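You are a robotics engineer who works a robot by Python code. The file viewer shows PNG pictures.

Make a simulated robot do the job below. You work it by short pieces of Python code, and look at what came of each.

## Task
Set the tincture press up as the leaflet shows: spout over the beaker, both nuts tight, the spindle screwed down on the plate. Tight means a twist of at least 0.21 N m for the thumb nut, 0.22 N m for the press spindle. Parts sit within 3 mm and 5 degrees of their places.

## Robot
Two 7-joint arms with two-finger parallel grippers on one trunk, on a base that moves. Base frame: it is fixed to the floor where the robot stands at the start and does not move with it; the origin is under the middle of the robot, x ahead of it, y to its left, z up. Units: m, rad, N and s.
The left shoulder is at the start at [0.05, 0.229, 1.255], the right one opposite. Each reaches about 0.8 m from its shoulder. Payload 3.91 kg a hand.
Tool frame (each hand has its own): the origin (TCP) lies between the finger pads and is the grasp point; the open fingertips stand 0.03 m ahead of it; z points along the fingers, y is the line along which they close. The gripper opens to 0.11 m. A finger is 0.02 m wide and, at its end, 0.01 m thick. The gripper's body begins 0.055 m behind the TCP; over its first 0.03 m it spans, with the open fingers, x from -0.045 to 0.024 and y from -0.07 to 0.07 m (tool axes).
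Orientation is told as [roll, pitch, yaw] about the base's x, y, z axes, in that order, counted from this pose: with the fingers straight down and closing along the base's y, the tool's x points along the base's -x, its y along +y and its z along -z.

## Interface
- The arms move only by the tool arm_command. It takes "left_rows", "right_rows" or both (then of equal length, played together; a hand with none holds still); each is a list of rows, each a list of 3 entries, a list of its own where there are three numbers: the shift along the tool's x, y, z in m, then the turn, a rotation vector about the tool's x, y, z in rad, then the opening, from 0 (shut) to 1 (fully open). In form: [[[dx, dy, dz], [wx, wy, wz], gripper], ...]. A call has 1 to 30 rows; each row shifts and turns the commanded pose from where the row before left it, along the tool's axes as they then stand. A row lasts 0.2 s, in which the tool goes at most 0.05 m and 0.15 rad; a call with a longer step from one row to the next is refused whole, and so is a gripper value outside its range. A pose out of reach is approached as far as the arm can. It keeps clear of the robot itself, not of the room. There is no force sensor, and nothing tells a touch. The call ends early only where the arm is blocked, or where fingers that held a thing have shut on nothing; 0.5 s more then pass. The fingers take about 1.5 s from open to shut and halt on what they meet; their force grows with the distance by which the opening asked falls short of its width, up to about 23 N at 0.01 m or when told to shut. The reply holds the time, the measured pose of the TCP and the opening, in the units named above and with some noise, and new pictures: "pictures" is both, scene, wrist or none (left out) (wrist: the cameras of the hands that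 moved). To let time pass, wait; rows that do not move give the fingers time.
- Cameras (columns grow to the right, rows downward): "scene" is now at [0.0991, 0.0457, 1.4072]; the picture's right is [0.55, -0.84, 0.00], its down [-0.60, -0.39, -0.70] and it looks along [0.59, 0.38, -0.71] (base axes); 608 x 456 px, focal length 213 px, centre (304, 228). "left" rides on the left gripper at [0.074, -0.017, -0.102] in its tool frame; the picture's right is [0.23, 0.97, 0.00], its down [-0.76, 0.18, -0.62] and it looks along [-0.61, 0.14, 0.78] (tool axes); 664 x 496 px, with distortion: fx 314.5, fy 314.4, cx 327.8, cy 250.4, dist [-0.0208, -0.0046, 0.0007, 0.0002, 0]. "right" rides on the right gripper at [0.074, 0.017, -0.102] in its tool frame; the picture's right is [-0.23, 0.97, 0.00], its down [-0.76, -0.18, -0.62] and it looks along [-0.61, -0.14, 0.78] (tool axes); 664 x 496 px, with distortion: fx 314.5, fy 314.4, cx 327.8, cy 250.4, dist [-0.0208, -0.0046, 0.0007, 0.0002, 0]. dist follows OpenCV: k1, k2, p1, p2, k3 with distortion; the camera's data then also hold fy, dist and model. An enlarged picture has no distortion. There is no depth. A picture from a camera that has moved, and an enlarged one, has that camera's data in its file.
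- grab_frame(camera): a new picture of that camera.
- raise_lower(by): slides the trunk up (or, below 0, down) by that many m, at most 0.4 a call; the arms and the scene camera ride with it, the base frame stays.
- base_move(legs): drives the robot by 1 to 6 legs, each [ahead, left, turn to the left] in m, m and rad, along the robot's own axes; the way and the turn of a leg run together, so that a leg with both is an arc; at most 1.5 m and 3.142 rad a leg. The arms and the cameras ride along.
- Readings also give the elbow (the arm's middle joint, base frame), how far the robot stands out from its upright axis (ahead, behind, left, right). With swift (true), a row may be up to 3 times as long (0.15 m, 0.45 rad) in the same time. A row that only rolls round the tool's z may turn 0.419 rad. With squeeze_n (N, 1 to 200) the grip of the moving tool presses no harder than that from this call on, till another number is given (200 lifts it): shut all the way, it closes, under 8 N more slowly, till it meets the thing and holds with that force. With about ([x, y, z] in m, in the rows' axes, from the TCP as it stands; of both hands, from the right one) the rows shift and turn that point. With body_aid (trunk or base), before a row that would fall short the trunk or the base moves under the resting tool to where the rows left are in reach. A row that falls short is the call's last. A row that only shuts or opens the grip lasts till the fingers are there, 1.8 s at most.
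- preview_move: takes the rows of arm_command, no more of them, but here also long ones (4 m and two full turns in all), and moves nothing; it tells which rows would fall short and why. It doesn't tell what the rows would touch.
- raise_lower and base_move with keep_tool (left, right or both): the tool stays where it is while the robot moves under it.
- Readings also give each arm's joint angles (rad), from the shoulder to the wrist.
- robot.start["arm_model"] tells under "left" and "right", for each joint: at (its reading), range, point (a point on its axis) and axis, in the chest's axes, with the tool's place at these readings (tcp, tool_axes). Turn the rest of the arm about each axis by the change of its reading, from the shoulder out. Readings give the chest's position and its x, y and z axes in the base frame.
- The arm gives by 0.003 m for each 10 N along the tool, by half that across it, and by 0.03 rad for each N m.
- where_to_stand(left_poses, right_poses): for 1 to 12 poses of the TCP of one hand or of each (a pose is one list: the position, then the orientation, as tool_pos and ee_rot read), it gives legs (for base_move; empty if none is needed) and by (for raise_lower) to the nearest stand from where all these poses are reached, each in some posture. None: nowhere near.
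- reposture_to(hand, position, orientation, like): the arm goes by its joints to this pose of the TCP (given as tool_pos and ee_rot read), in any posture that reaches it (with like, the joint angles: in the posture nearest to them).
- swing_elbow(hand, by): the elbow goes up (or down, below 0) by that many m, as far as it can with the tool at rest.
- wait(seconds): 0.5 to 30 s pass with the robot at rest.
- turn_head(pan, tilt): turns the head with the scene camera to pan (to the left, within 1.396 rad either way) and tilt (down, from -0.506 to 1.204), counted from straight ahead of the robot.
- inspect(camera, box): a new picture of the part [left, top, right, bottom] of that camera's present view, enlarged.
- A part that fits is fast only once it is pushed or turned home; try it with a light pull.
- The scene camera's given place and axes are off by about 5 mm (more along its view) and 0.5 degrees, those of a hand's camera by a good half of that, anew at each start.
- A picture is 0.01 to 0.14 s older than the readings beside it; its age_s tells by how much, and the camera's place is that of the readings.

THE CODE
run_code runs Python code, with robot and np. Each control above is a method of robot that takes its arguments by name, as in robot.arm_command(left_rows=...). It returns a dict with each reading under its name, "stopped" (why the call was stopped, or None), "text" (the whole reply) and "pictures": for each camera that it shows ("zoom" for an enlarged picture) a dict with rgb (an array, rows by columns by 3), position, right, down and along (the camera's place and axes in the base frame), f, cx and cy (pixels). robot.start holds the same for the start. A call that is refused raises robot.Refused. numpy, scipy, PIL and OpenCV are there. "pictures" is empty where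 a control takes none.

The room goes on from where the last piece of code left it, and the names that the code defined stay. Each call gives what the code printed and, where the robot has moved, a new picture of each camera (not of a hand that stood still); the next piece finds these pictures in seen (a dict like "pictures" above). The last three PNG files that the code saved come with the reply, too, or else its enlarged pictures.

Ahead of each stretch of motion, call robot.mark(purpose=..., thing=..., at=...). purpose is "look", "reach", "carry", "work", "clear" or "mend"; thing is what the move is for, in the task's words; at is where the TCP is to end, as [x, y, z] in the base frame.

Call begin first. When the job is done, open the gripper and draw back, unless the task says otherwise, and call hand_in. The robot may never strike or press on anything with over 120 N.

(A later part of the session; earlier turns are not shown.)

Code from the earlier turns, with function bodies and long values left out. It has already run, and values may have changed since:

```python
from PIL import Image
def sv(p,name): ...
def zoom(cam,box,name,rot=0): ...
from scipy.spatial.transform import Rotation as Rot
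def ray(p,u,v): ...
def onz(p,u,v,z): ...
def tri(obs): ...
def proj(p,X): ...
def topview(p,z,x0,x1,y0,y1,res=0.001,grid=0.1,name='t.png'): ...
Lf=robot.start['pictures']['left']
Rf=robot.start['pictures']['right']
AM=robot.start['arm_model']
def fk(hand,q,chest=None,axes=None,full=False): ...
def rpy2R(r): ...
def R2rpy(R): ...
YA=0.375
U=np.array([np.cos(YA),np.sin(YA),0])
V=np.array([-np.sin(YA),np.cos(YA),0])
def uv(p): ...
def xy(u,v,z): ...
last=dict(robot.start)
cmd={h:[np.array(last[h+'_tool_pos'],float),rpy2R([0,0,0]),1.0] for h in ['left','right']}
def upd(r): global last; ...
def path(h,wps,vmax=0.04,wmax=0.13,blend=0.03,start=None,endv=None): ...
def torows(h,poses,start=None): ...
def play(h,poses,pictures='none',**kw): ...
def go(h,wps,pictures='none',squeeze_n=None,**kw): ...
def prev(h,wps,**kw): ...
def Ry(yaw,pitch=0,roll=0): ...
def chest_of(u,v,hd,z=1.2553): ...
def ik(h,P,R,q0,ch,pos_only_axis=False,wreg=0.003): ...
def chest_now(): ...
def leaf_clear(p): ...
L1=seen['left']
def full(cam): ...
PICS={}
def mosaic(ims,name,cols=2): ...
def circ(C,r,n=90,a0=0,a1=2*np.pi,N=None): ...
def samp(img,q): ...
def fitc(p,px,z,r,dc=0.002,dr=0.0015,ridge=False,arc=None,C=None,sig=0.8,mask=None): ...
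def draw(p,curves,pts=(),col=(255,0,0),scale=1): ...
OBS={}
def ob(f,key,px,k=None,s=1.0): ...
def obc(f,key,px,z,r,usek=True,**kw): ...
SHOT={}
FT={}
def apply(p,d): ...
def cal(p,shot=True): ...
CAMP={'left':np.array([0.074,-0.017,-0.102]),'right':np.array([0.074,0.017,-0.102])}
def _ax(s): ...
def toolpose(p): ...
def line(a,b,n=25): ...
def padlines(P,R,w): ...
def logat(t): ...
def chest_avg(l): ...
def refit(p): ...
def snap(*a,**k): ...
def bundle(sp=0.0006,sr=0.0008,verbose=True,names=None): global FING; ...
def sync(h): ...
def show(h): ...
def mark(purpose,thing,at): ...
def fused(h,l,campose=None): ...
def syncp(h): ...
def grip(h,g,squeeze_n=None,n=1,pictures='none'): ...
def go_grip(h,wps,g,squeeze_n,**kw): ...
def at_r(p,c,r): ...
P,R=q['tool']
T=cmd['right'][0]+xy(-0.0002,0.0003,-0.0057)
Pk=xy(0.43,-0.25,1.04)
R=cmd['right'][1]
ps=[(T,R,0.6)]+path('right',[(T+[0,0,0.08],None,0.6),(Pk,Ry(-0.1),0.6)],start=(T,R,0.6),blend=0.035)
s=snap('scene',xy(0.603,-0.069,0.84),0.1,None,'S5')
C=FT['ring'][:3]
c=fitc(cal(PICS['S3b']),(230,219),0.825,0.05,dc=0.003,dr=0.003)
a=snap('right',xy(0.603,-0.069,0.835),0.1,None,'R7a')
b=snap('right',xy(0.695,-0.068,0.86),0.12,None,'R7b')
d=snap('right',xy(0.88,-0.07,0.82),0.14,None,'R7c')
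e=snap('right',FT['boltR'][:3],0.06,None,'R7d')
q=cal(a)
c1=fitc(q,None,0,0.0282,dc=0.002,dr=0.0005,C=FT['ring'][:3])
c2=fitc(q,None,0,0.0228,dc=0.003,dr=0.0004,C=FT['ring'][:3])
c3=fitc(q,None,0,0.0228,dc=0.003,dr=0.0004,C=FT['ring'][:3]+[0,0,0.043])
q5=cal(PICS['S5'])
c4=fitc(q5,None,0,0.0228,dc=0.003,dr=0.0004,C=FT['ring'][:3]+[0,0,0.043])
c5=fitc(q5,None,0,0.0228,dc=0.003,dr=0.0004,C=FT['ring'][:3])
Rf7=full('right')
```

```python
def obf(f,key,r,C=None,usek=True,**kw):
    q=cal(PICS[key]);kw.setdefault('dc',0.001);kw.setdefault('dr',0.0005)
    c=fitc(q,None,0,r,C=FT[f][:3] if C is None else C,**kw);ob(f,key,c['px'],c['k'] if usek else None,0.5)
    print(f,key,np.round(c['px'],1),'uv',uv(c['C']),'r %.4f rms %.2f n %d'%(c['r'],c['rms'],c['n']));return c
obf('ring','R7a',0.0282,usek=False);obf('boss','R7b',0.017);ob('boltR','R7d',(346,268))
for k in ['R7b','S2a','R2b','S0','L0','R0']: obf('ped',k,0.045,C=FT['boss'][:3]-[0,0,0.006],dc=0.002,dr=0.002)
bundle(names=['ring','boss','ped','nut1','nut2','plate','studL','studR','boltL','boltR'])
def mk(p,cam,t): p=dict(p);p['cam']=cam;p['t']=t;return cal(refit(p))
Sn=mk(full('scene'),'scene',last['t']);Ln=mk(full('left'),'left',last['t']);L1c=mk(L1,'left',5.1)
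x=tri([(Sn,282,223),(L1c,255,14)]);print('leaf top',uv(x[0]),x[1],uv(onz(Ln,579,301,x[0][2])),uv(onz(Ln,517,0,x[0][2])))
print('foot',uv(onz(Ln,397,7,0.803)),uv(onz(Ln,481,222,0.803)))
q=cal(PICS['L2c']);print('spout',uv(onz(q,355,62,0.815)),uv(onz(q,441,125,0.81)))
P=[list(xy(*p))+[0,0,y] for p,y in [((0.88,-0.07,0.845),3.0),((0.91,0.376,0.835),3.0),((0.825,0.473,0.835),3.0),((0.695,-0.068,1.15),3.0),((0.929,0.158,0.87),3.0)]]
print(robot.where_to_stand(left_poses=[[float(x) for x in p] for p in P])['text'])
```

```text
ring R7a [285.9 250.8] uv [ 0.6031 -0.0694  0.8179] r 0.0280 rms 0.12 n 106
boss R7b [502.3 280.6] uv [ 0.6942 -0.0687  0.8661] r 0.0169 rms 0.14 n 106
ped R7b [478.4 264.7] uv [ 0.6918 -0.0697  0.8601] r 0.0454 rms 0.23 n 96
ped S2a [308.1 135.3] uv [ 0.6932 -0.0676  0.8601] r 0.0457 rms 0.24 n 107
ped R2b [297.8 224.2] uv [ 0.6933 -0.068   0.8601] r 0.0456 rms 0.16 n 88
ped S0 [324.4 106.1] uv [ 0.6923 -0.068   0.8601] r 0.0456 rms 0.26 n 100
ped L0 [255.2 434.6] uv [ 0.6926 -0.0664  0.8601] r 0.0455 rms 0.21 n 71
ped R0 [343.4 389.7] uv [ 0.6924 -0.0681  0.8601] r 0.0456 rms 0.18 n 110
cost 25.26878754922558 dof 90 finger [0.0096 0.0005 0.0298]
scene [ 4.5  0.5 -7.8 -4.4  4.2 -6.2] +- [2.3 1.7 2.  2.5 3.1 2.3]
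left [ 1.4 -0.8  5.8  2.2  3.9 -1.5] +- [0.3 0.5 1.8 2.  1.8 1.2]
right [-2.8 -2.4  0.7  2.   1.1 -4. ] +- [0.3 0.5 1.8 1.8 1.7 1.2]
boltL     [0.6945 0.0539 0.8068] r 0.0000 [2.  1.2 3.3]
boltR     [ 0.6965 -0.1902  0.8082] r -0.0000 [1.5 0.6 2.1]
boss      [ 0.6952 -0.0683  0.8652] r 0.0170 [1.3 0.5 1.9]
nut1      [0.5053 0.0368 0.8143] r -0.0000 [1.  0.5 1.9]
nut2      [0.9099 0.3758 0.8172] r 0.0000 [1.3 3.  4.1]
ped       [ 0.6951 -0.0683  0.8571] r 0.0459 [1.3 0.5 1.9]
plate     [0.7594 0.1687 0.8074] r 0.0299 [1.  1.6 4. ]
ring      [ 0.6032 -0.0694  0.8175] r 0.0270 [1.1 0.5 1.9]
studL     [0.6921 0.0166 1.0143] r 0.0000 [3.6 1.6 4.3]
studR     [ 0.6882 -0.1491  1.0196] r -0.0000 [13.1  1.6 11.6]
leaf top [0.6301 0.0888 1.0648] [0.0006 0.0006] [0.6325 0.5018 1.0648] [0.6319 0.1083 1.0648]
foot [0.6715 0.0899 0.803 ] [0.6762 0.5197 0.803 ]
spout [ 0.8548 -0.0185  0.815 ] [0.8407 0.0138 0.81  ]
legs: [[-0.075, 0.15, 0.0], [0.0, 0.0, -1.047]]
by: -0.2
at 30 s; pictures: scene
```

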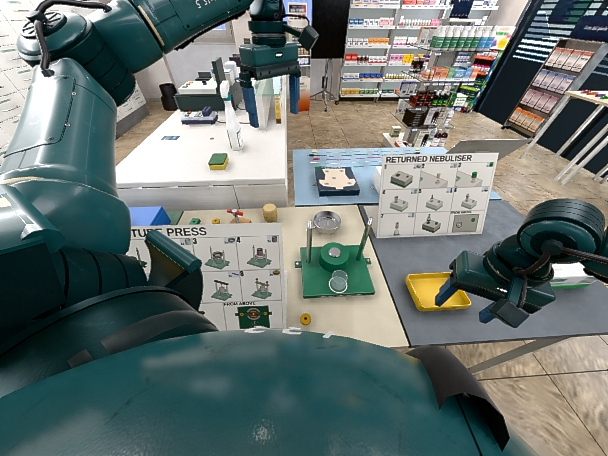

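```python
def drive(u,v,hd,**kw):
    c,A=chest_now();h0=np.arctan2(A[0,1],A[0,0]);th=hd-h0
    d=(A@(xy(u,v,0)-c))[:2]
    Vm=np.array([[np.sin(th)/th,-(1-np.cos(th))/th],[(1-np.cos(th))/th,np.sin(th)/th]])
    al=np.linalg.solve(Vm,d);print('leg',al,th)
    r=upd(robot.base_move(legs=[[float(al[0]),float(al[1]),float(th)]],**kw));print(r['stopped'],uv(last['chest position']),last['robot x, y, heading'])
    sync('left');sync('right');show('left');show('right');return r
mark('reach','pan with the spout',xy(0.794,-0.092,1.265))
r=drive(0.22,0.15,YA-1.05)
```

```text
leg [-0.0181  0.0798] -0.41786970468608076
stopped in leg 1: the robot was blocked (the scanner: something stands in the base's way); the commanded pose is now the measured one [0.1753 0.0883 1.2553] [0.1346, 0.1474, -0.288]
left t 32.8 uvz [0.7991 0.0802 1.2648] err mm(uvz) [0. 0. 0.] rpy [0.0003 0.0031 1.1102] rerr [0. 0. 0.] w 0.1101 
   q [ 2.126  0.923 -1.789  1.292 -1.309  1.88  -1.368] elbow [0.6397 0.318  1.357 ] trunk [-0.476, 0.027] stopped stopped in leg 1: the robot was blocked (the scanner: something stands in the base's way); the commanded pose is now the measured one
right t 32.8 uvz [ 0.4225 -0.2532  1.0417] err mm(uvz) [0. 0. 0.] rpy [ 0.0039 -0.0002 -0.1307] rerr [0. 0. 0.] w 0.0658 
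   q [ 1.618  0.648 -1.703  1.96  -1.574  1.457 -1.99 ] elbow [ 0.1735 -0.4166  1.2644] trunk [-0.476, 0.027] stopped stopped in leg 1: the robot was blocked (the scanner: something stands in the base's way); the commanded pose is now the measured one
at 33 s; pictures: scene, right, left
```

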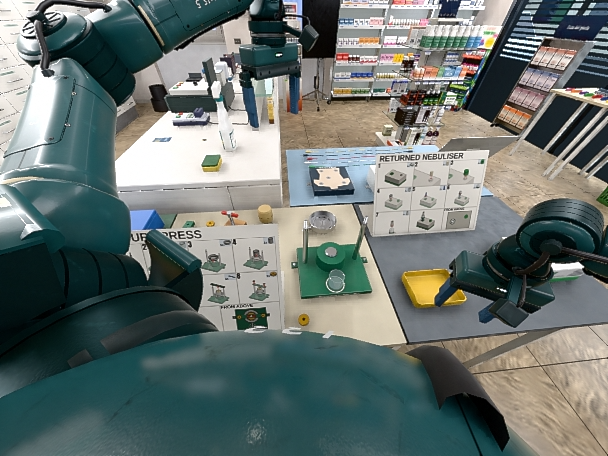

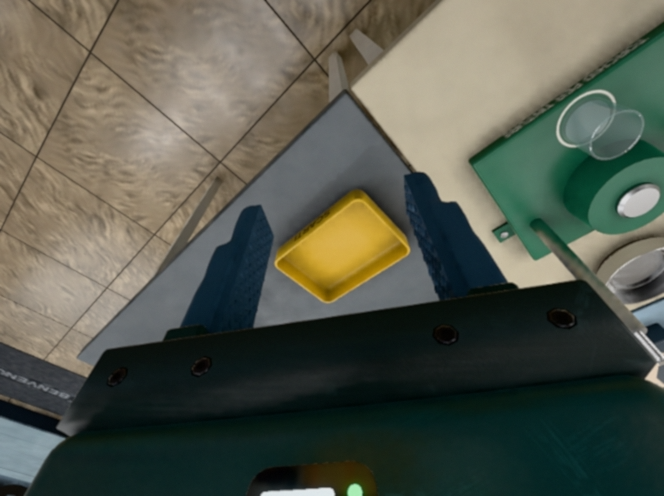

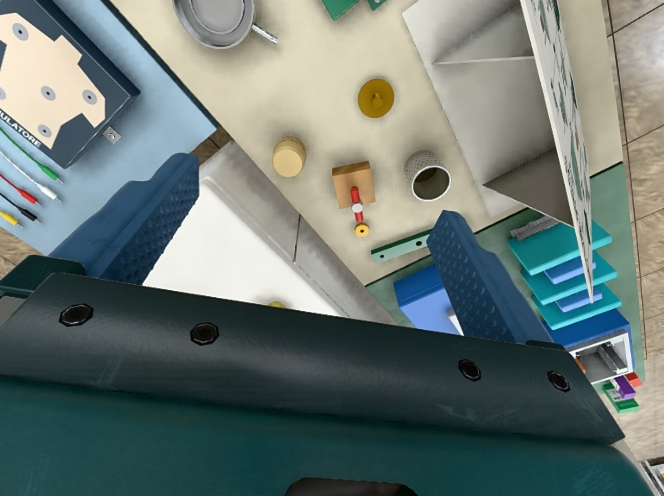

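```python
mark('reach','pan with the spout',xy(0.68,-0.18,1.265))
r=drive(0.168,0.17,YA-1.25)
```

```text
leg [-0.072   0.0416] -0.5854779763467917
None [0.1689 0.1718 1.2553] [0.0943, 0.2227, -0.888]
left t 35.1 uvz [ 0.6811 -0.1839  1.2652] err mm(uvz) [0. 0. 0.] rpy [-0.0008  0.0025  0.5164] rerr [0. 0. 0.] w 0.1101 
   q [ 2.126  0.923 -1.789  1.292 -1.309  1.88  -1.368] elbow [0.6802 0.1008 1.3586] trunk [-0.476, 0.027] stopped None
right t 35.1 uvz [ 0.1819 -0.2496  1.0417] err mm(uvz) [0. 0. 0.] rpy [ 0.0039 -0.0003 -0.725 ] rerr [0. 0. 0.] w 0.0658 
   q [ 1.618  0.648 -1.703  1.96  -1.574  1.457 -1.99 ] elbow [-0.1174 -0.2456  1.2627] trunk [-0.476, 0.027] stopped None
at 35 s; pictures: scene, right, left
```

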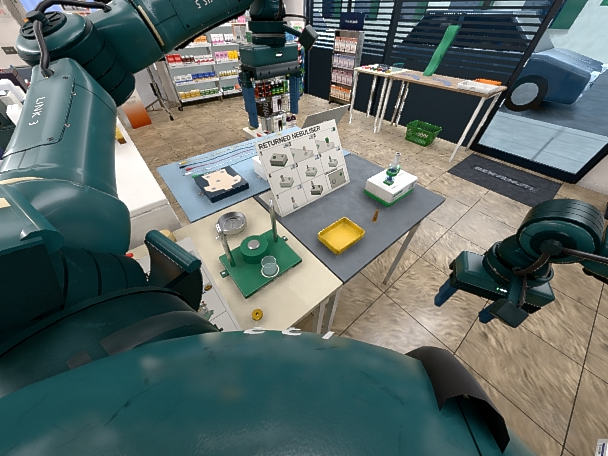

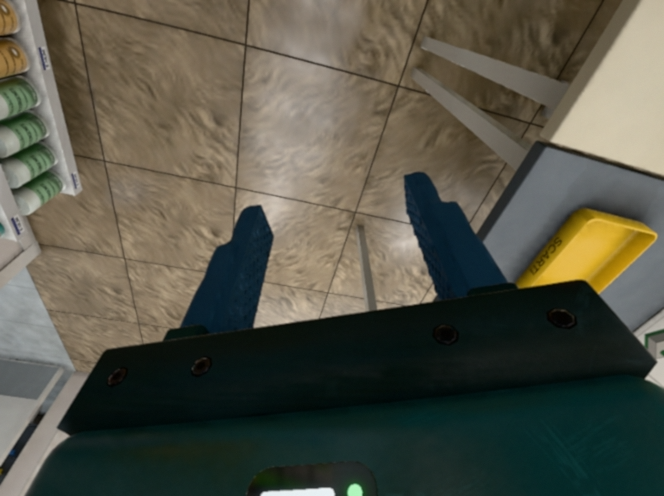

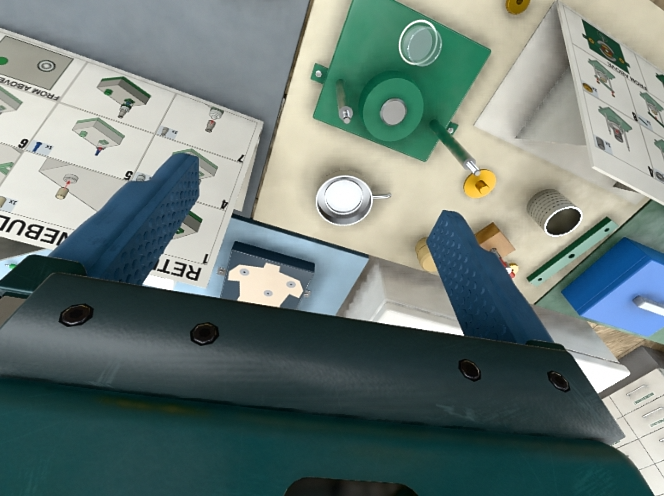

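```python
PAN=xy(0.88,-0.07,0.831)
ims=[]
for key,P,size in [('L8ring',FT['ring'][:3],0.09),('L8boss',FT['boss'][:3],0.11),('L8sL',FT['studL'][:3],0.05),('L8sR',xy(0.695,-0.153,1.014),0.05),('L8pan',PAN+0.02*V,0.14),('L8plate',FT['plate'][:3],0.08)]:
    a=snap('left',P,size,None,key);ims.append(draw(cal(a),[circ(FT['ring'][:3],0.027),circ(FT['boss'][:3],0.017),circ(FT['ped'][:3],0.046),circ(FT['plate'][:3],0.03)],[FT['studL'][:3],xy(0.695,-0.153,1.014)]))
mosaic(ims,'a.png')
ims=[]
for key,cam,P,size in [('L8bas','left',FT['basketin'][:3],0.1),('L8bar','left',FT['barC'][:3],0.15),('S8a','scene',xy(0.65,-0.068,0.85),0.15),('S8b','scene',xy(0.695,-0.068,1.0),0.16)]:
    a=snap(cam,P,size,None,key);ims.append(draw(cal(a),[circ(FT['ring'][:3],0.027),circ(FT['boss'][:3],0.017),circ(FT['basketin'][:3],0.0307)],[FT[k][:3] for k in ['barC','barF','studL']]))
mosaic(ims,'b.png')
```

```text
at 35 s; pictures: a.png, b.png
```

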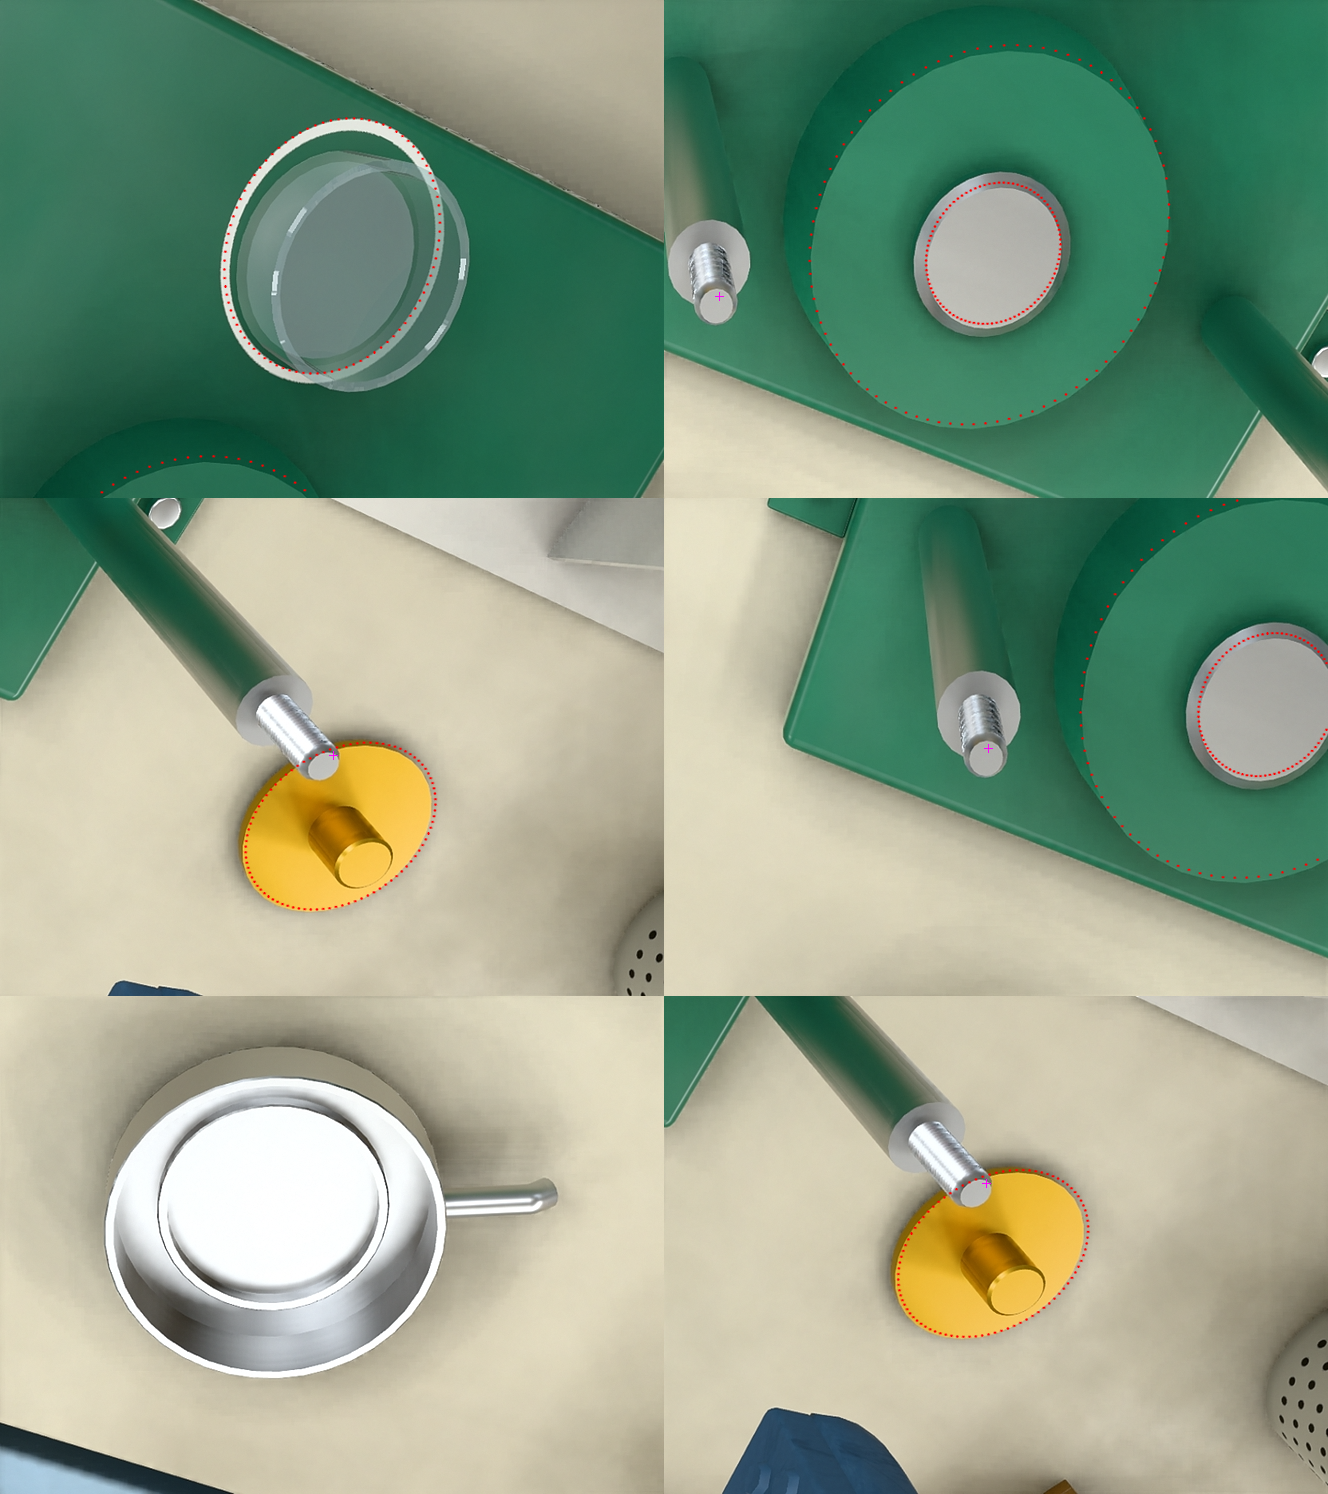

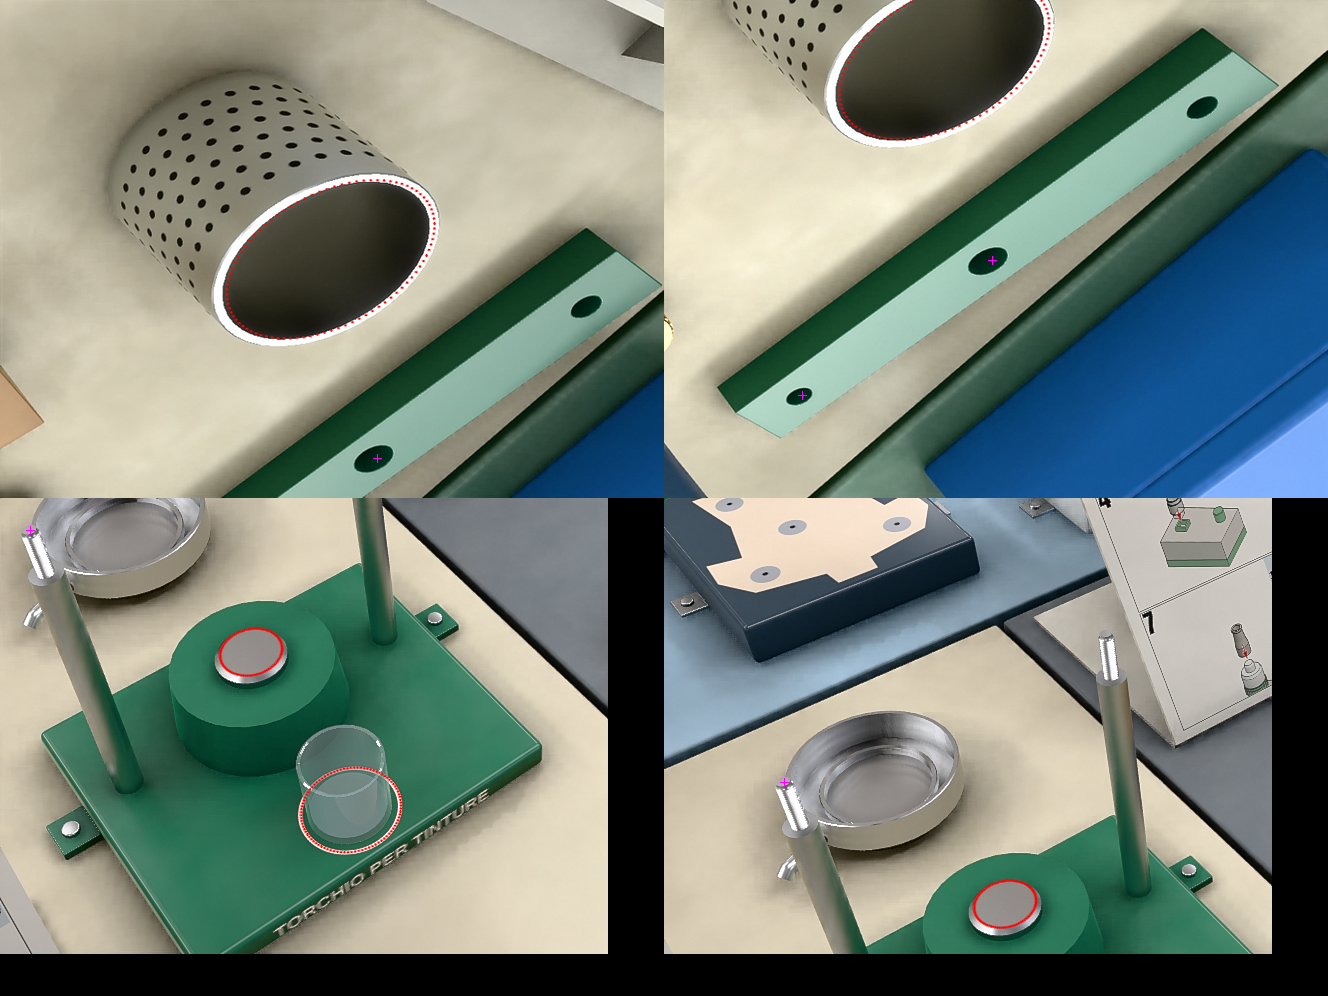

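```python
obf('ring','L8ring',0.0282,usek=False,dc=0.002);obf('boss','L8boss',0.017,dc=0.002);obf('ped','L8boss',0.046,dc=0.002)
obf('ring','S8a',0.027,ridge=True);obf('boss','S8a',0.017);obf('ped','S8a',0.046)
obc('studL','L8sL',(320.5,268),1.014,0.003,False,dc=0.0005,dr=0.0003);obc('studR','L8sR',(321.5,259),1.014,0.003,False,dc=0.0005,dr=0.0003)
ob('studL','S8b',(121,286));ob('studR','S8b',(442,137));ob('boltL','S8a',(70,330));ob('boltR','S8a',(435,119))
obc('postL','L8sL',(275,212),0.985,0.008,dc=0.001,dr=0.001);obc('postR','L8sR',(315,216),0.985,0.008,dc=0.001,dr=0.001)
obc('postL','R2b',(549,220),0.985,0.008,dc=0.001,dr=0.001);ob('postL','S2b',(126,262),s=2);ob('postR','S2b',(481,249),s=2);ob('postR','S8b',(448,179),s=2)
obf('plate','L8plate',0.03,dc=0.0015);obf('knob','L8plate',0.008,usek=False,dc=0.002,dr=0.0003);obf('basketin','L8bas',0.0307,dc=0.002)
obf('barC','L8bar',0.0068,usek=False,dc=0.002);obf('barF','L8bar',0.0048,usek=False,dc=0.002)
obc('barN','L8bar',(538,107),0.818,0.0048,False,dc=0.001,dr=0.0005);obc('barN','L1b',(542,386),0.818,0.0048,False,dc=0.001,dr=0.0005)
for k in ['L8pan','S8b','S3b','L2c','R7c']: obf('panrim',k,0.052,C=PAN,dc=0.002,dr=0.0008)
for k in ['L8pan','L2c','R7c']: obf('panring',k,0.037,C=PAN-[0,0,0.012],dc=0.003,dr=0.002)
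for k in ['L8ring','S8a','R7a','S5']: obf('bk2',k,0.023,C=xy(0.605,-0.0696,0.861),dc=0.0015,dr=0.0003)
bundle()
print(np.round(SHOT[('left',35.1)]*1000,1),np.round(SHOT[('scene',35.1)]*1000,1))
cs=[circ(FT['panrim'][:3],FT['panrim'][3]),circ(FT['panring'][:3],FT['panring'][3])]
mosaic([draw(cal(PICS[k]),cs) for k in ['L8pan','S8b','L2c','R7c']],'a.png')
```

```text
ring L8ring [331.2 255.7] uv [ 0.6042 -0.0687  0.8175] r 0.0281 rms 0.13 n 113
boss L8boss [329.4 259.3] uv [ 0.6962 -0.0676  0.8652] r 0.0170 rms 0.13 n 105
ped L8boss [324.2 250.7] uv [ 0.6962 -0.0676  0.8571] r 0.0459 rms 0.24 n 119
ring S8a [349.9 310.7] uv [ 0.6034 -0.0689  0.8175] r 0.0269 rms 0.13 n 114
boss S8a [249.8 153.3] uv [ 0.6955 -0.0679  0.8652] r 0.0170 rms 0.14 n 106
ped S8a [252.1 162.8] uv [ 0.6954 -0.0678  0.8571] r 0.0459 rms 0.24 n 108
studL L8sL [323.0185 267.9808] uv [0.6955 0.0165 1.014 ] r 0.0030 rms 0.15 n 120
studR L8sR [321.7253 260.2389] uv [ 0.697 -0.155  1.014] r 0.0031 rms 0.22 n 115
postL L8sL [273.7613 212.624 ] uv [0.6958 0.0169 0.985 ] r 0.0081 rms 0.25 n 102
postR L8sR [314.3349 217.059 ] uv [ 0.6972 -0.1549  0.985 ] r 0.0081 rms 0.16 n 99
postL R2b [547.74  219.023] uv [0.6996 0.0165 0.985 ] r 0.0080 rms 0.20 n 98
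plate L8plate [324.1 261.6] uv [0.7605 0.1681 0.8074] r 0.0298 rms 0.13 n 117
knob L8plate [353.3 296.2] uv [0.7606 0.1684 0.8313] r 0.0082 rms 0.34 n 91
basketin L8bas [324.2 262.6] uv [0.748  0.3223 0.8715] r 0.0306 rms 0.13 n 120
barC L8bar [323.4 260.8] uv [0.8254 0.4722 0.8181] r 0.0069 rms 0.12 n 120
barF L8bar [134.8 396.1] uv [0.9089 0.4588 0.818 ] r 0.0049 rms 0.14 n 120
barN L8bar [537.7184 107.2024] uv [0.745  0.4883 0.818 ] r 0.0050 rms 0.13 n 120
barN L1b [542.0131 386.6648] uv [0.7462 0.4882 0.818 ] r 0.0049 rms 0.13 n 120
panrim L8pan [274.8 240. ] uv [ 0.8813 -0.0681  0.831 ] r 0.0520 rms 0.14 n 79
panrim S8b [210.9 266.8] uv [ 0.8809 -0.0706  0.831 ] r 0.0536 rms 0.60 n 73
panrim S3b [229.5 219.8] uv [ 0.8809 -0.0692  0.831 ] r 0.0520 rms 0.35 n 73
panrim L2c [195.3 -44.5] uv [ 0.8788 -0.0692  0.831 ] r 0.0521 rms 0.13 n 49
panrim R7c [499.6 285.2] uv [ 0.8784 -0.0685  0.831 ] r 0.0523 rms 0.88 n 52
panring L8pan [272.6 215.4] uv [ 0.8792 -0.0692  0.819 ] r 0.0372 rms 0.26 n 112
panring L2c [209.7 -43.6] uv [ 0.8774 -0.0686  0.819 ] r 0.0376 rms 0.24 n 47
panring R7c [465.2 259.2] uv [ 0.8786 -0.0694  0.819 ] r 0.0350 rms 0.93 n 84
bk2 L8ring [369.4 279.3] uv [ 0.6057 -0.069   0.861 ] r 0.0230 rms 0.13 n 94
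bk2 S8a [340.2 261.7] uv [ 0.6049 -0.0694  0.861 ] r 0.0230 rms 0.26 n 120
bk2 R7a [421.  320.8] uv [ 0.6047 -0.0697  0.861 ] r 0.0229 rms 0.24 n 108
bk2 S5 [294.1 194.9] uv [ 0.605  -0.0696  0.861 ] r 0.0230 rms 0.24 n 114
   big panrim L8pan [-0.3988 -1.6756]
   big panrim R7c [-0.0053  4.8834]
cost 245.96344354747902 dof 162 finger [0.0097 0.0009 0.0298]
scene [ 3.9  0.6 -9.  -3.6  4.6 -8.4] +- [1.3 1.2 1.4 1.6 1.8 1.4]
left [ 1.3 -0.6  4.8  2.6  4.5 -2.1] +- [0.2 0.5 1.1 1.2 1.2 0.9]
right [-2.9 -2.4 -0.5  0.7  1.5 -4. ] +- [0.3 0.5 1.1 1.3 1.4 1. ]
bagtop    [0.9288 0.1572 0.8636] r 0.0239 [1. 1. 2.]
barC      [0.8243 0.4736 0.8175] r 0.0000 [0.8 1.8 2.3]
barF      [0.9079 0.4601 0.8175] r 0.0000 [0.9 1.8 2.3]
barN      [0.7408 0.4873 0.8175] r -0.0000 [0.7 1.9 2.4]
basketin  [0.7469 0.3232 0.8712] r 0.0307 [0.6 1.1 1.9]
bk2       [ 0.6045 -0.0694  0.8621] r 0.0229 [0.6 0.4 1.2]
bktop     [ 0.5045 -0.033   0.8448] r 0.0208 [1.1 0.3 2.6]
boltL     [0.6947 0.0544 0.8071] r 0.0000 [1.5 0.8 2.5]
boltR     [ 0.6966 -0.19    0.8092] r 0.0000 [0.9 0.5 1.4]
boss      [ 0.695  -0.068   0.8664] r 0.0170 [0.6 0.4 1.3]
knob      [0.7593 0.1682 0.8317] r -0.0000 [0.6 0.7 1.8]
nut1      [0.505  0.037  0.8154] r 0.0000 [0.5 0.4 1.3]
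nut2      [0.9099 0.3758 0.8168] r -0.0000 [0.9 1.6 2.4]
panrim    [ 0.8784 -0.0692  0.8339] r 0.0519 [0.8 0.6 1.5]
panring   [ 0.8775 -0.0693  0.8209] r 0.0371 [0.8 0.6 1.5]
ped       [ 0.695  -0.0679  0.8582] r 0.0458 [0.6 0.4 1.3]
plate     [0.7593 0.1682 0.8075] r 0.0299 [0.6 0.8 1.8]
postL     [0.6941 0.0171 0.9849] r 0.0080 [0.5 0.4 1.2]
postR     [ 0.6961 -0.1528  0.9851] r 0.0080 [0.6 0.4 1.5]
ring      [ 0.6031 -0.0691  0.8186] r 0.0269 [0.6 0.4 1.3]
studL     [0.6941 0.0172 1.0128] r 0.0000 [0.5 0.4 1.2]
studR     [ 0.6963 -0.1527  1.0127] r -0.0000 [0.6 0.4 1.2]
[-0.  -0.4 -0.   0.2  0.2  0.3] [ 0.2 -0.1  0.3  0.6 -0.1 -0.6]
at 35 s; pictures: a.png
```

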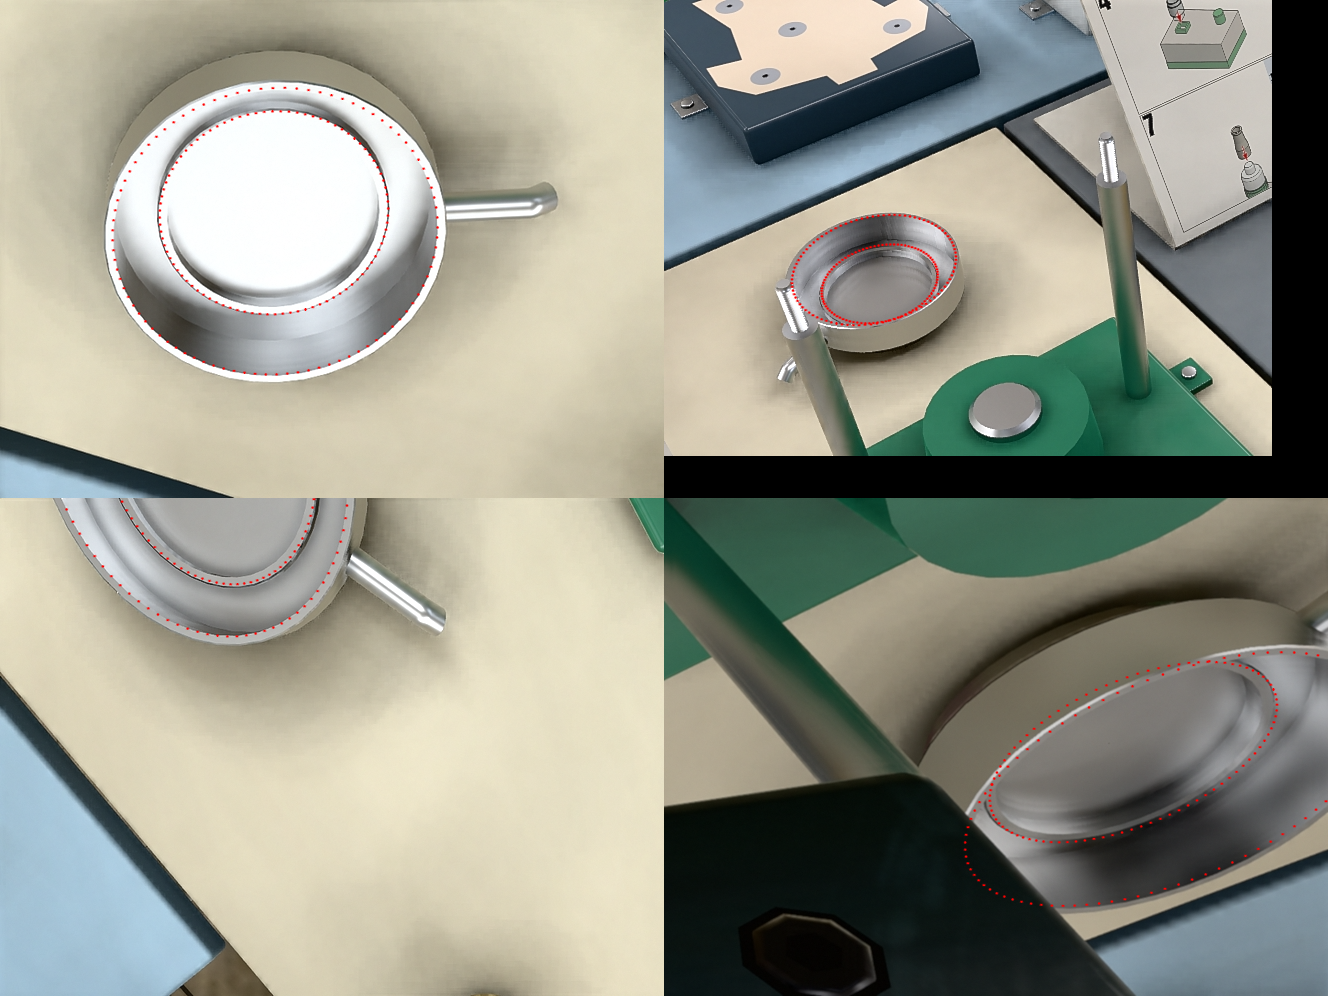

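```python
for k in [('panrim','R7c'),('panring','R7c'),('panrim','S8b'),('panring','L8pan'),('panring','L2c')]: OBS.pop(k)
bundle(names=['panrim','boss','studL','studR','ring','bk2'])
q=cal(PICS['R5a']);P,R=q['tool']
def ontool(q,u,v,ax,val):
    P,R=q['tool'];o,d=ray(q,u,v);o=R.T@(o-P);d=R.T@d;return o+d*(val-o[ax])/d[ax]
for px in [(443,150),(490,145),(516,175),(521,212),(552,214),(572,270),(580,300),(645,405),(213,198),(175,205),(152,250),(147,285),(116,296),(92,355),(48,480)]:
    print(px,ontool(q,*px,0,0.009)*1000-[0,22.2*np.sign(px[0]-330),0])
a=tri([(cal(PICS['L8pan']),447,208),(cal(PICS['L2c']),353,61)]);b=tri([(cal(PICS['L8pan']),538,205),(cal(PICS['L2c']),425,115)]);c=tri([(cal(PICS['L8pan']),546,194),(cal(PICS['L2c']),441,124),(cal(PICS['S8b']),120,378)])
for x in (a,b,c):
    d=uv(x[0])-uv(FT['panrim'][:3]);print(uv(x[0]),x[1],np.degrees(np.arctan2(d[1],d[0])),np.hypot(*d[:2]))
q=cal(PICS['R7c']);C=FT['panrim'][:3]
mosaic([draw(cal(PICS[k]),[circ(C,0.0545),circ(C-[0,0,0.022],0.0545),circ(C-[0,0,0.012],0.0375),circ(C-[0,0,0.019],0.035)]) for k in ['R7c','L8pan']],'a.png')
Pt,Rt=fused('right',last);s=snap('scene',Pt-0.08*Rt[:,2],0.3,None,'S8g');s2=snap('scene',fused('left',last)[0]+[0,0,0.08],0.3,None,'S8h')
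def boxl(P,R,lo,hi):
    import itertools
    cs=np.array(list(itertools.product(*zip(lo,hi))));return [P+line(a,b)@R.T for i,a in enumerate(cs) for b in cs[i+1:] if (a!=b).sum()==1]
mosaic([draw(cal(s),boxl(Pt,Rt,[-0.045,-0.07,-0.085],[0.024,0.07,-0.055])),draw(cal(s2),boxl(*fused('left',last),[-0.045,-0.07,-0.085],[0.024,0.07,-0.055]))],'b.png')
```

```text
cost 40.20294952963839 dof 151 finger [0.0097 0.0009 0.0298]
scene [ 2.9  0.4 -8.9 -3.8  6.3 -8. ] +- [1.5 1.2 1.5 1.7 2.1 1.4]
left [ 1.3 -0.7  4.9  2.5  4.4 -1.9] +- [0.2 0.5 1.2 1.3 1.3 1. ]
right [-2.9 -2.3 -0.4  1.3  1.4 -4.3] +- [0.3 0.5 1.2 1.4 1.5 1.1]
bk2       [ 0.6044 -0.0694  0.862 ] r 0.0230 [0.6 0.4 1.3]
boss      [ 0.6949 -0.068   0.8662] r 0.0170 [0.6 0.4 1.3]
panrim    [ 0.8783 -0.0692  0.8349] r 0.0517 [1.  0.8 2.1]
ring      [ 0.603  -0.0691  0.8184] r 0.0270 [0.6 0.4 1.3]
studL     [0.694  0.0172 1.0127] r -0.0000 [0.6 0.5 1.2]
studR     [ 0.6962 -0.1528  1.0126] r -0.0000 [0.6 0.4 1.3]
(443, 150) [ 9.      1.3418 30.9927]
(490, 145) [ 9.     10.0919 29.1006]
(516, 175) [ 9.     12.3258 16.0611]
(521, 212) [ 9.     10.6546  3.9567]
(552, 214) [ 9.     15.0923  1.6533]
(572, 270) [  9.      14.2192 -13.7278]
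(580, 300) [  9.      13.4831 -20.6587]
(645, 405) [  9.      15.2893 -41.1134]
(213, 198) [ 9.     -1.1828 30.7556]
(175, 205) [ 9.     -9.4111 31.1169]
(152, 250) [  9.     -11.3581  15.0807]
(147, 285) [  9.     -10.0804   3.5171]
(116, 296) [  9.     -15.5453   1.9148]
(92, 355) [  9.     -16.0212 -13.5213]
(48, 480) [  9.     -15.7388 -38.475 ]
[ 0.8538 -0.0188  0.8224] [0.0004 0.0004] 115.91767752885184 0.05598150928793032
[0.8419 0.0081 0.8224] [0.0002 0.0002] 115.1765574510015 0.08541689431000672
[0.8403 0.0125 0.8154] [0.0009 0.0008 0.0007] 114.88993406314859 0.09010251117634238
at 35 s; pictures: a.png, b.png
```

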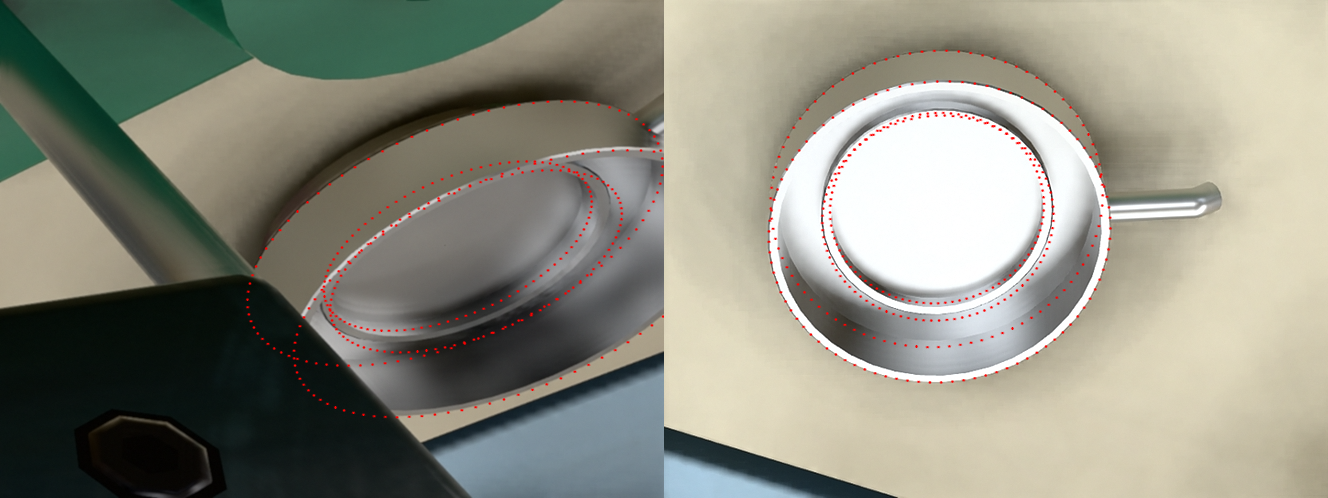

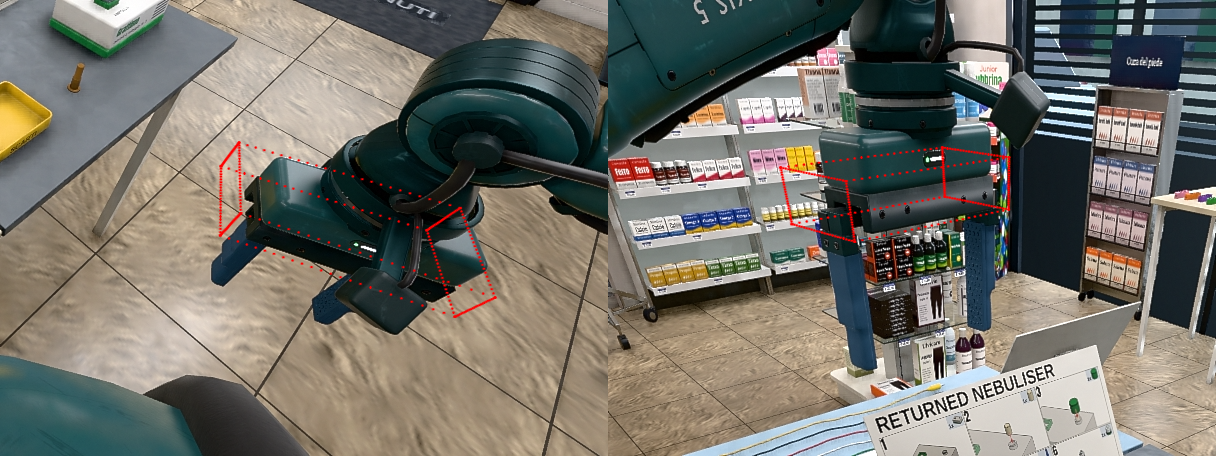

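```python
def sim(h,poses,q0,ch=None):
    ch=ch or chest_avg(last);q=np.array(q0,float);lo,hi=np.array(AM[h]['range']).T;out=[]
    for P,R,g in poses:
        for it in range(12):
            p,T,pts,axs=fk(h,q,*ch,full=True)
            e=np.r_[P-p,Rot.from_matrix(R@T.T).as_rotvec()]
            if np.linalg.norm(e)<1e-4: break
            J=np.vstack([np.cross(axs,p-pts).T,axs.T]);dq=J.T@np.linalg.solve(J@J.T+1e-4*np.eye(6),e)
            q=np.clip(q+dq*min(1,0.1/np.abs(dq).max()),lo,hi)
        out.append(q.copy())
    return np.array(out)
def uvm(X): return np.stack([X@U,X@V,X[:,2]],1)
def d_leaf(X):
    a=np.array([0.474,0.803]);b=np.array([0.632,1.065]);x=X[:,[0,2]]
    t=np.clip((x-a)@(b-a)/((b-a)@(b-a)),0,1);d=np.linalg.norm(x-a-t[:,None]*(b-a),axis=1)
    return np.hypot(d,np.maximum(np.maximum(0.089-X[:,1],X[:,1]-0.503),0))
def d_cyl(u,v,r,top): return lambda X:np.hypot(np.maximum(np.hypot(X[:,0]-u,X[:,1]-v)-r,0),np.maximum(X[:,2]-top,0))
OBST={'leaflet':d_leaf,'postL':d_cyl(0.694,0.0172,0.008,1.013),'postR':d_cyl(0.6962,-0.1528,0.008,1.013),'bag':d_cyl(0.929,0.157,0.029,0.864),'basket':d_cyl(0.747,0.323,0.034,0.872),'spindle':d_cyl(0.868,0.28,0.035,0.95),'block':d_cyl(0.868,0.28,0.05,0.845)}
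def body(h,q,g,ch):
    P,T,pts,axs=fk(h,q,*ch,full=True);w=g*0.055
    G=lambda xs,ys,zs:P+np.array([[x,y,z] for x in xs for y in ys for z in zs])@T.T
    return {'upper':(line(pts[1],pts[3],12),0.06),'fore':(line(pts[3],pts[5],12),0.052),'wrist':(G([0],[0],np.linspace(-0.19,-0.12,4)),0.045),
      'body':(G(np.linspace(-0.045,0.024,6),np.linspace(-0.07,0.07,11),[-0.055,-0.085,-0.11]),0),
      'cam':(G([0.083],[CAMP[h][1]*1.12],[-0.115]),0.028),'fing':(G([-0.004,0.004],[-w-0.007,w+0.007],np.linspace(-0.05,0.024,6)),0.007)}
def check(h,poses,q0=None,ch=None,skip=(),n=4):
    ch=ch or chest_avg(last);Q=sim(h,poses,last[h+'_joint angles'] if q0 is None else q0,ch);res={}
    for i,(q,ps) in enumerate(zip(Q,poses)):
        for b,(X,r) in body(h,q,ps[2],ch).items():
            X=uvm(X)
            for o,f in OBST.items():
                if o in skip: continue
                d=f(X).min()-r
                if d<res.get((b,o),(9,))[0]: res[(b,o)]=(d,i)
    print('  rows',len(poses),'clear:',[(k,round(v[0],3),v[1]) for k,v in sorted(res.items(),key=lambda kv:kv[1][0])[:n]])
    P,T,pts,_=fk(h,Q[-1],*ch,full=True)
    print('  qend',np.round(Q[-1],2),'elbow',uv(pts[3]),'err %.4f'%np.linalg.norm(P-poses[-1][0]),'q7 range',np.round([Q[:,6].min(),Q[:,6].max()],2))
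    return Q[-1]
# test the model on the right arm's earlier move
l=logat(11.4);s=fused('right',l)+(1,)
print(sim('right',path('right',[(xy(0.5046,-0.033,0.925),Ry(0.1),1)],start=s),l['right_joint angles'],chest_avg(l))[-1],logat(13.8)['right_joint angles'])
def dirv(a): return np.cos(a)*U+np.sin(a)*V
PANC=FT['panrim'][:3].copy();BOSS=FT['boss'][:3].copy()
phi=np.radians(88);rot=np.radians(65.6)
Gp=PANC+0.0527*dirv(phi);Gp[2]=0.8515;Rp=Ry(YA+phi-np.pi/2)
Tp=BOSS+0.0527*dirv(phi+rot);Tp[2]=0.8515+0.056;Rq=Ry(YA+phi+rot-np.pi/2)
p1=path('left',[(Gp+[0,0,0.2]-0.02*U,Rp,0.3),(Gp+[0,0,0.065],Rp,0.2)],blend=0.1);q=check('left',p1)
p2=path('left',[(Gp,Rp,0.2)],start=p1[-1]);q=check('left',p2,q)
p3=path('left',[(Gp+[0,0,0.13],Rp,0),(Tp+[0,0,0.085],Rq,0),(Tp,Rq,0)],start=p2[-1]);q=check('left',p3,q)
al=p1+p2+p3;print(robot.preview_move(left_rows=torows('left',[al[int(i)] for i in np.linspace(0,len(al)-1,30)]))['text'])
```

```text
[ 1.3259 -0.0551 -1.7794  1.572  -1.8199  1.3821 -1.8223] [1.368, -0.065, -1.829, 1.573, -1.778, 1.33, -1.808]
  rows 14 clear: [(('cam', 'postL'), np.float64(0.08), 13), (('upper', 'leaflet'), np.float64(0.122), 13), (('cam', 'postR'), np.float64(0.122), 13), (('fing', 'postR'), np.float64(0.125), 5)]
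  qend [ 1.55  1.31 -2.11  1.08 -1.29  1.08 -2.21] elbow [0.7125 0.1924 1.2432] err 0.0000 q7 range [-2.21 -1.39]
  rows 4 clear: [(('cam', 'postL'), np.float64(0.078), 1), (('body', 'bag'), np.float64(0.087), 3), (('upper', 'leaflet'), np.float64(0.098), 3), (('fore', 'postL'), np.float64(0.098), 3)]
  qend [ 1.34  1.18 -2.11  0.92 -1.12  0.93 -2.31] elbow [0.708  0.1594 1.2144] err 0.0000 q7 range [-2.31 -2.22]
  rows 16 clear: [(('body', 'postL'), np.float64(0.023), 14), (('wrist', 'postL'), np.float64(0.026), 15), (('fing', 'postL'), np.float64(0.033), 10), (('cam', 'postR'), np.float64(0.038), 15)]
  qend [ 1.64  1.35 -2.19  1.94 -1.78  1.05 -0.13] elbow [0.7125 0.2065 1.2497] err 0.0000 q7 range [-2.28 -0.13]
every row is in reach
at 35 s; pictures: scene
```

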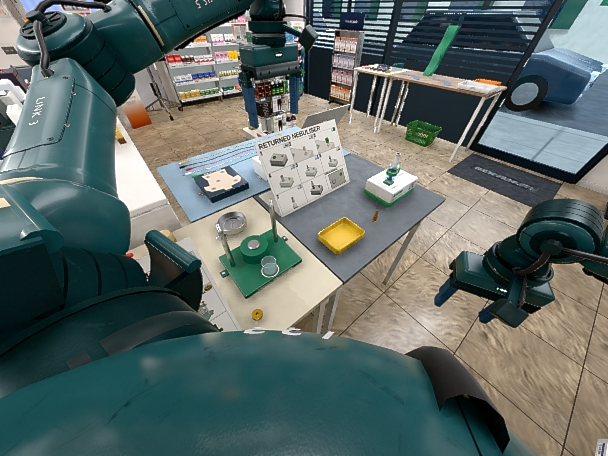

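```python
mark('reach','pan with the spout',Gp)
p1=path('left',[(Gp+[0,0,0.2]-0.02*U,Rp,0.3),(Gp+[0,0,0.045],Rp,0.2)],blend=0.1)
r=play('left',p1)
a=snap('left',PANC-[0,0,0.008],0.12,None,'L9pan');b=snap('left',xy(0.85,-0.005,0.825),0.07,None,'L9sp')
C=PANC;cs=[circ(C,0.0545),circ(C,0.0518),circ(C-[0,0,0.0145],0.0368),line(C-[0,0,0.0125]+0.055*dirv(np.radians(115.1)),C-[0,0,0.0125]+0.09*dirv(np.radians(115.1)))]+padlines(*a['tool'],last['left_gripper_width'])
mosaic([draw(cal(a),cs),draw(cal(b),cs)],'a.png')
```

```text
left t 38.2 uvz [ 0.8793 -0.017   0.896 ] err mm(uvz) [-0.8 -0.5 -0.5] rpy [0.0019 0.0024 0.3406] rerr [0.001  0.0029 0.0005] w 0.0226 
   q [ 1.464  1.271 -2.086  1.035 -1.253  1.035 -2.234] elbow [0.7123 0.1822 1.2344] trunk [-0.476, 0.027] stopped None
at 38 s; pictures: scene, left, a.png
```

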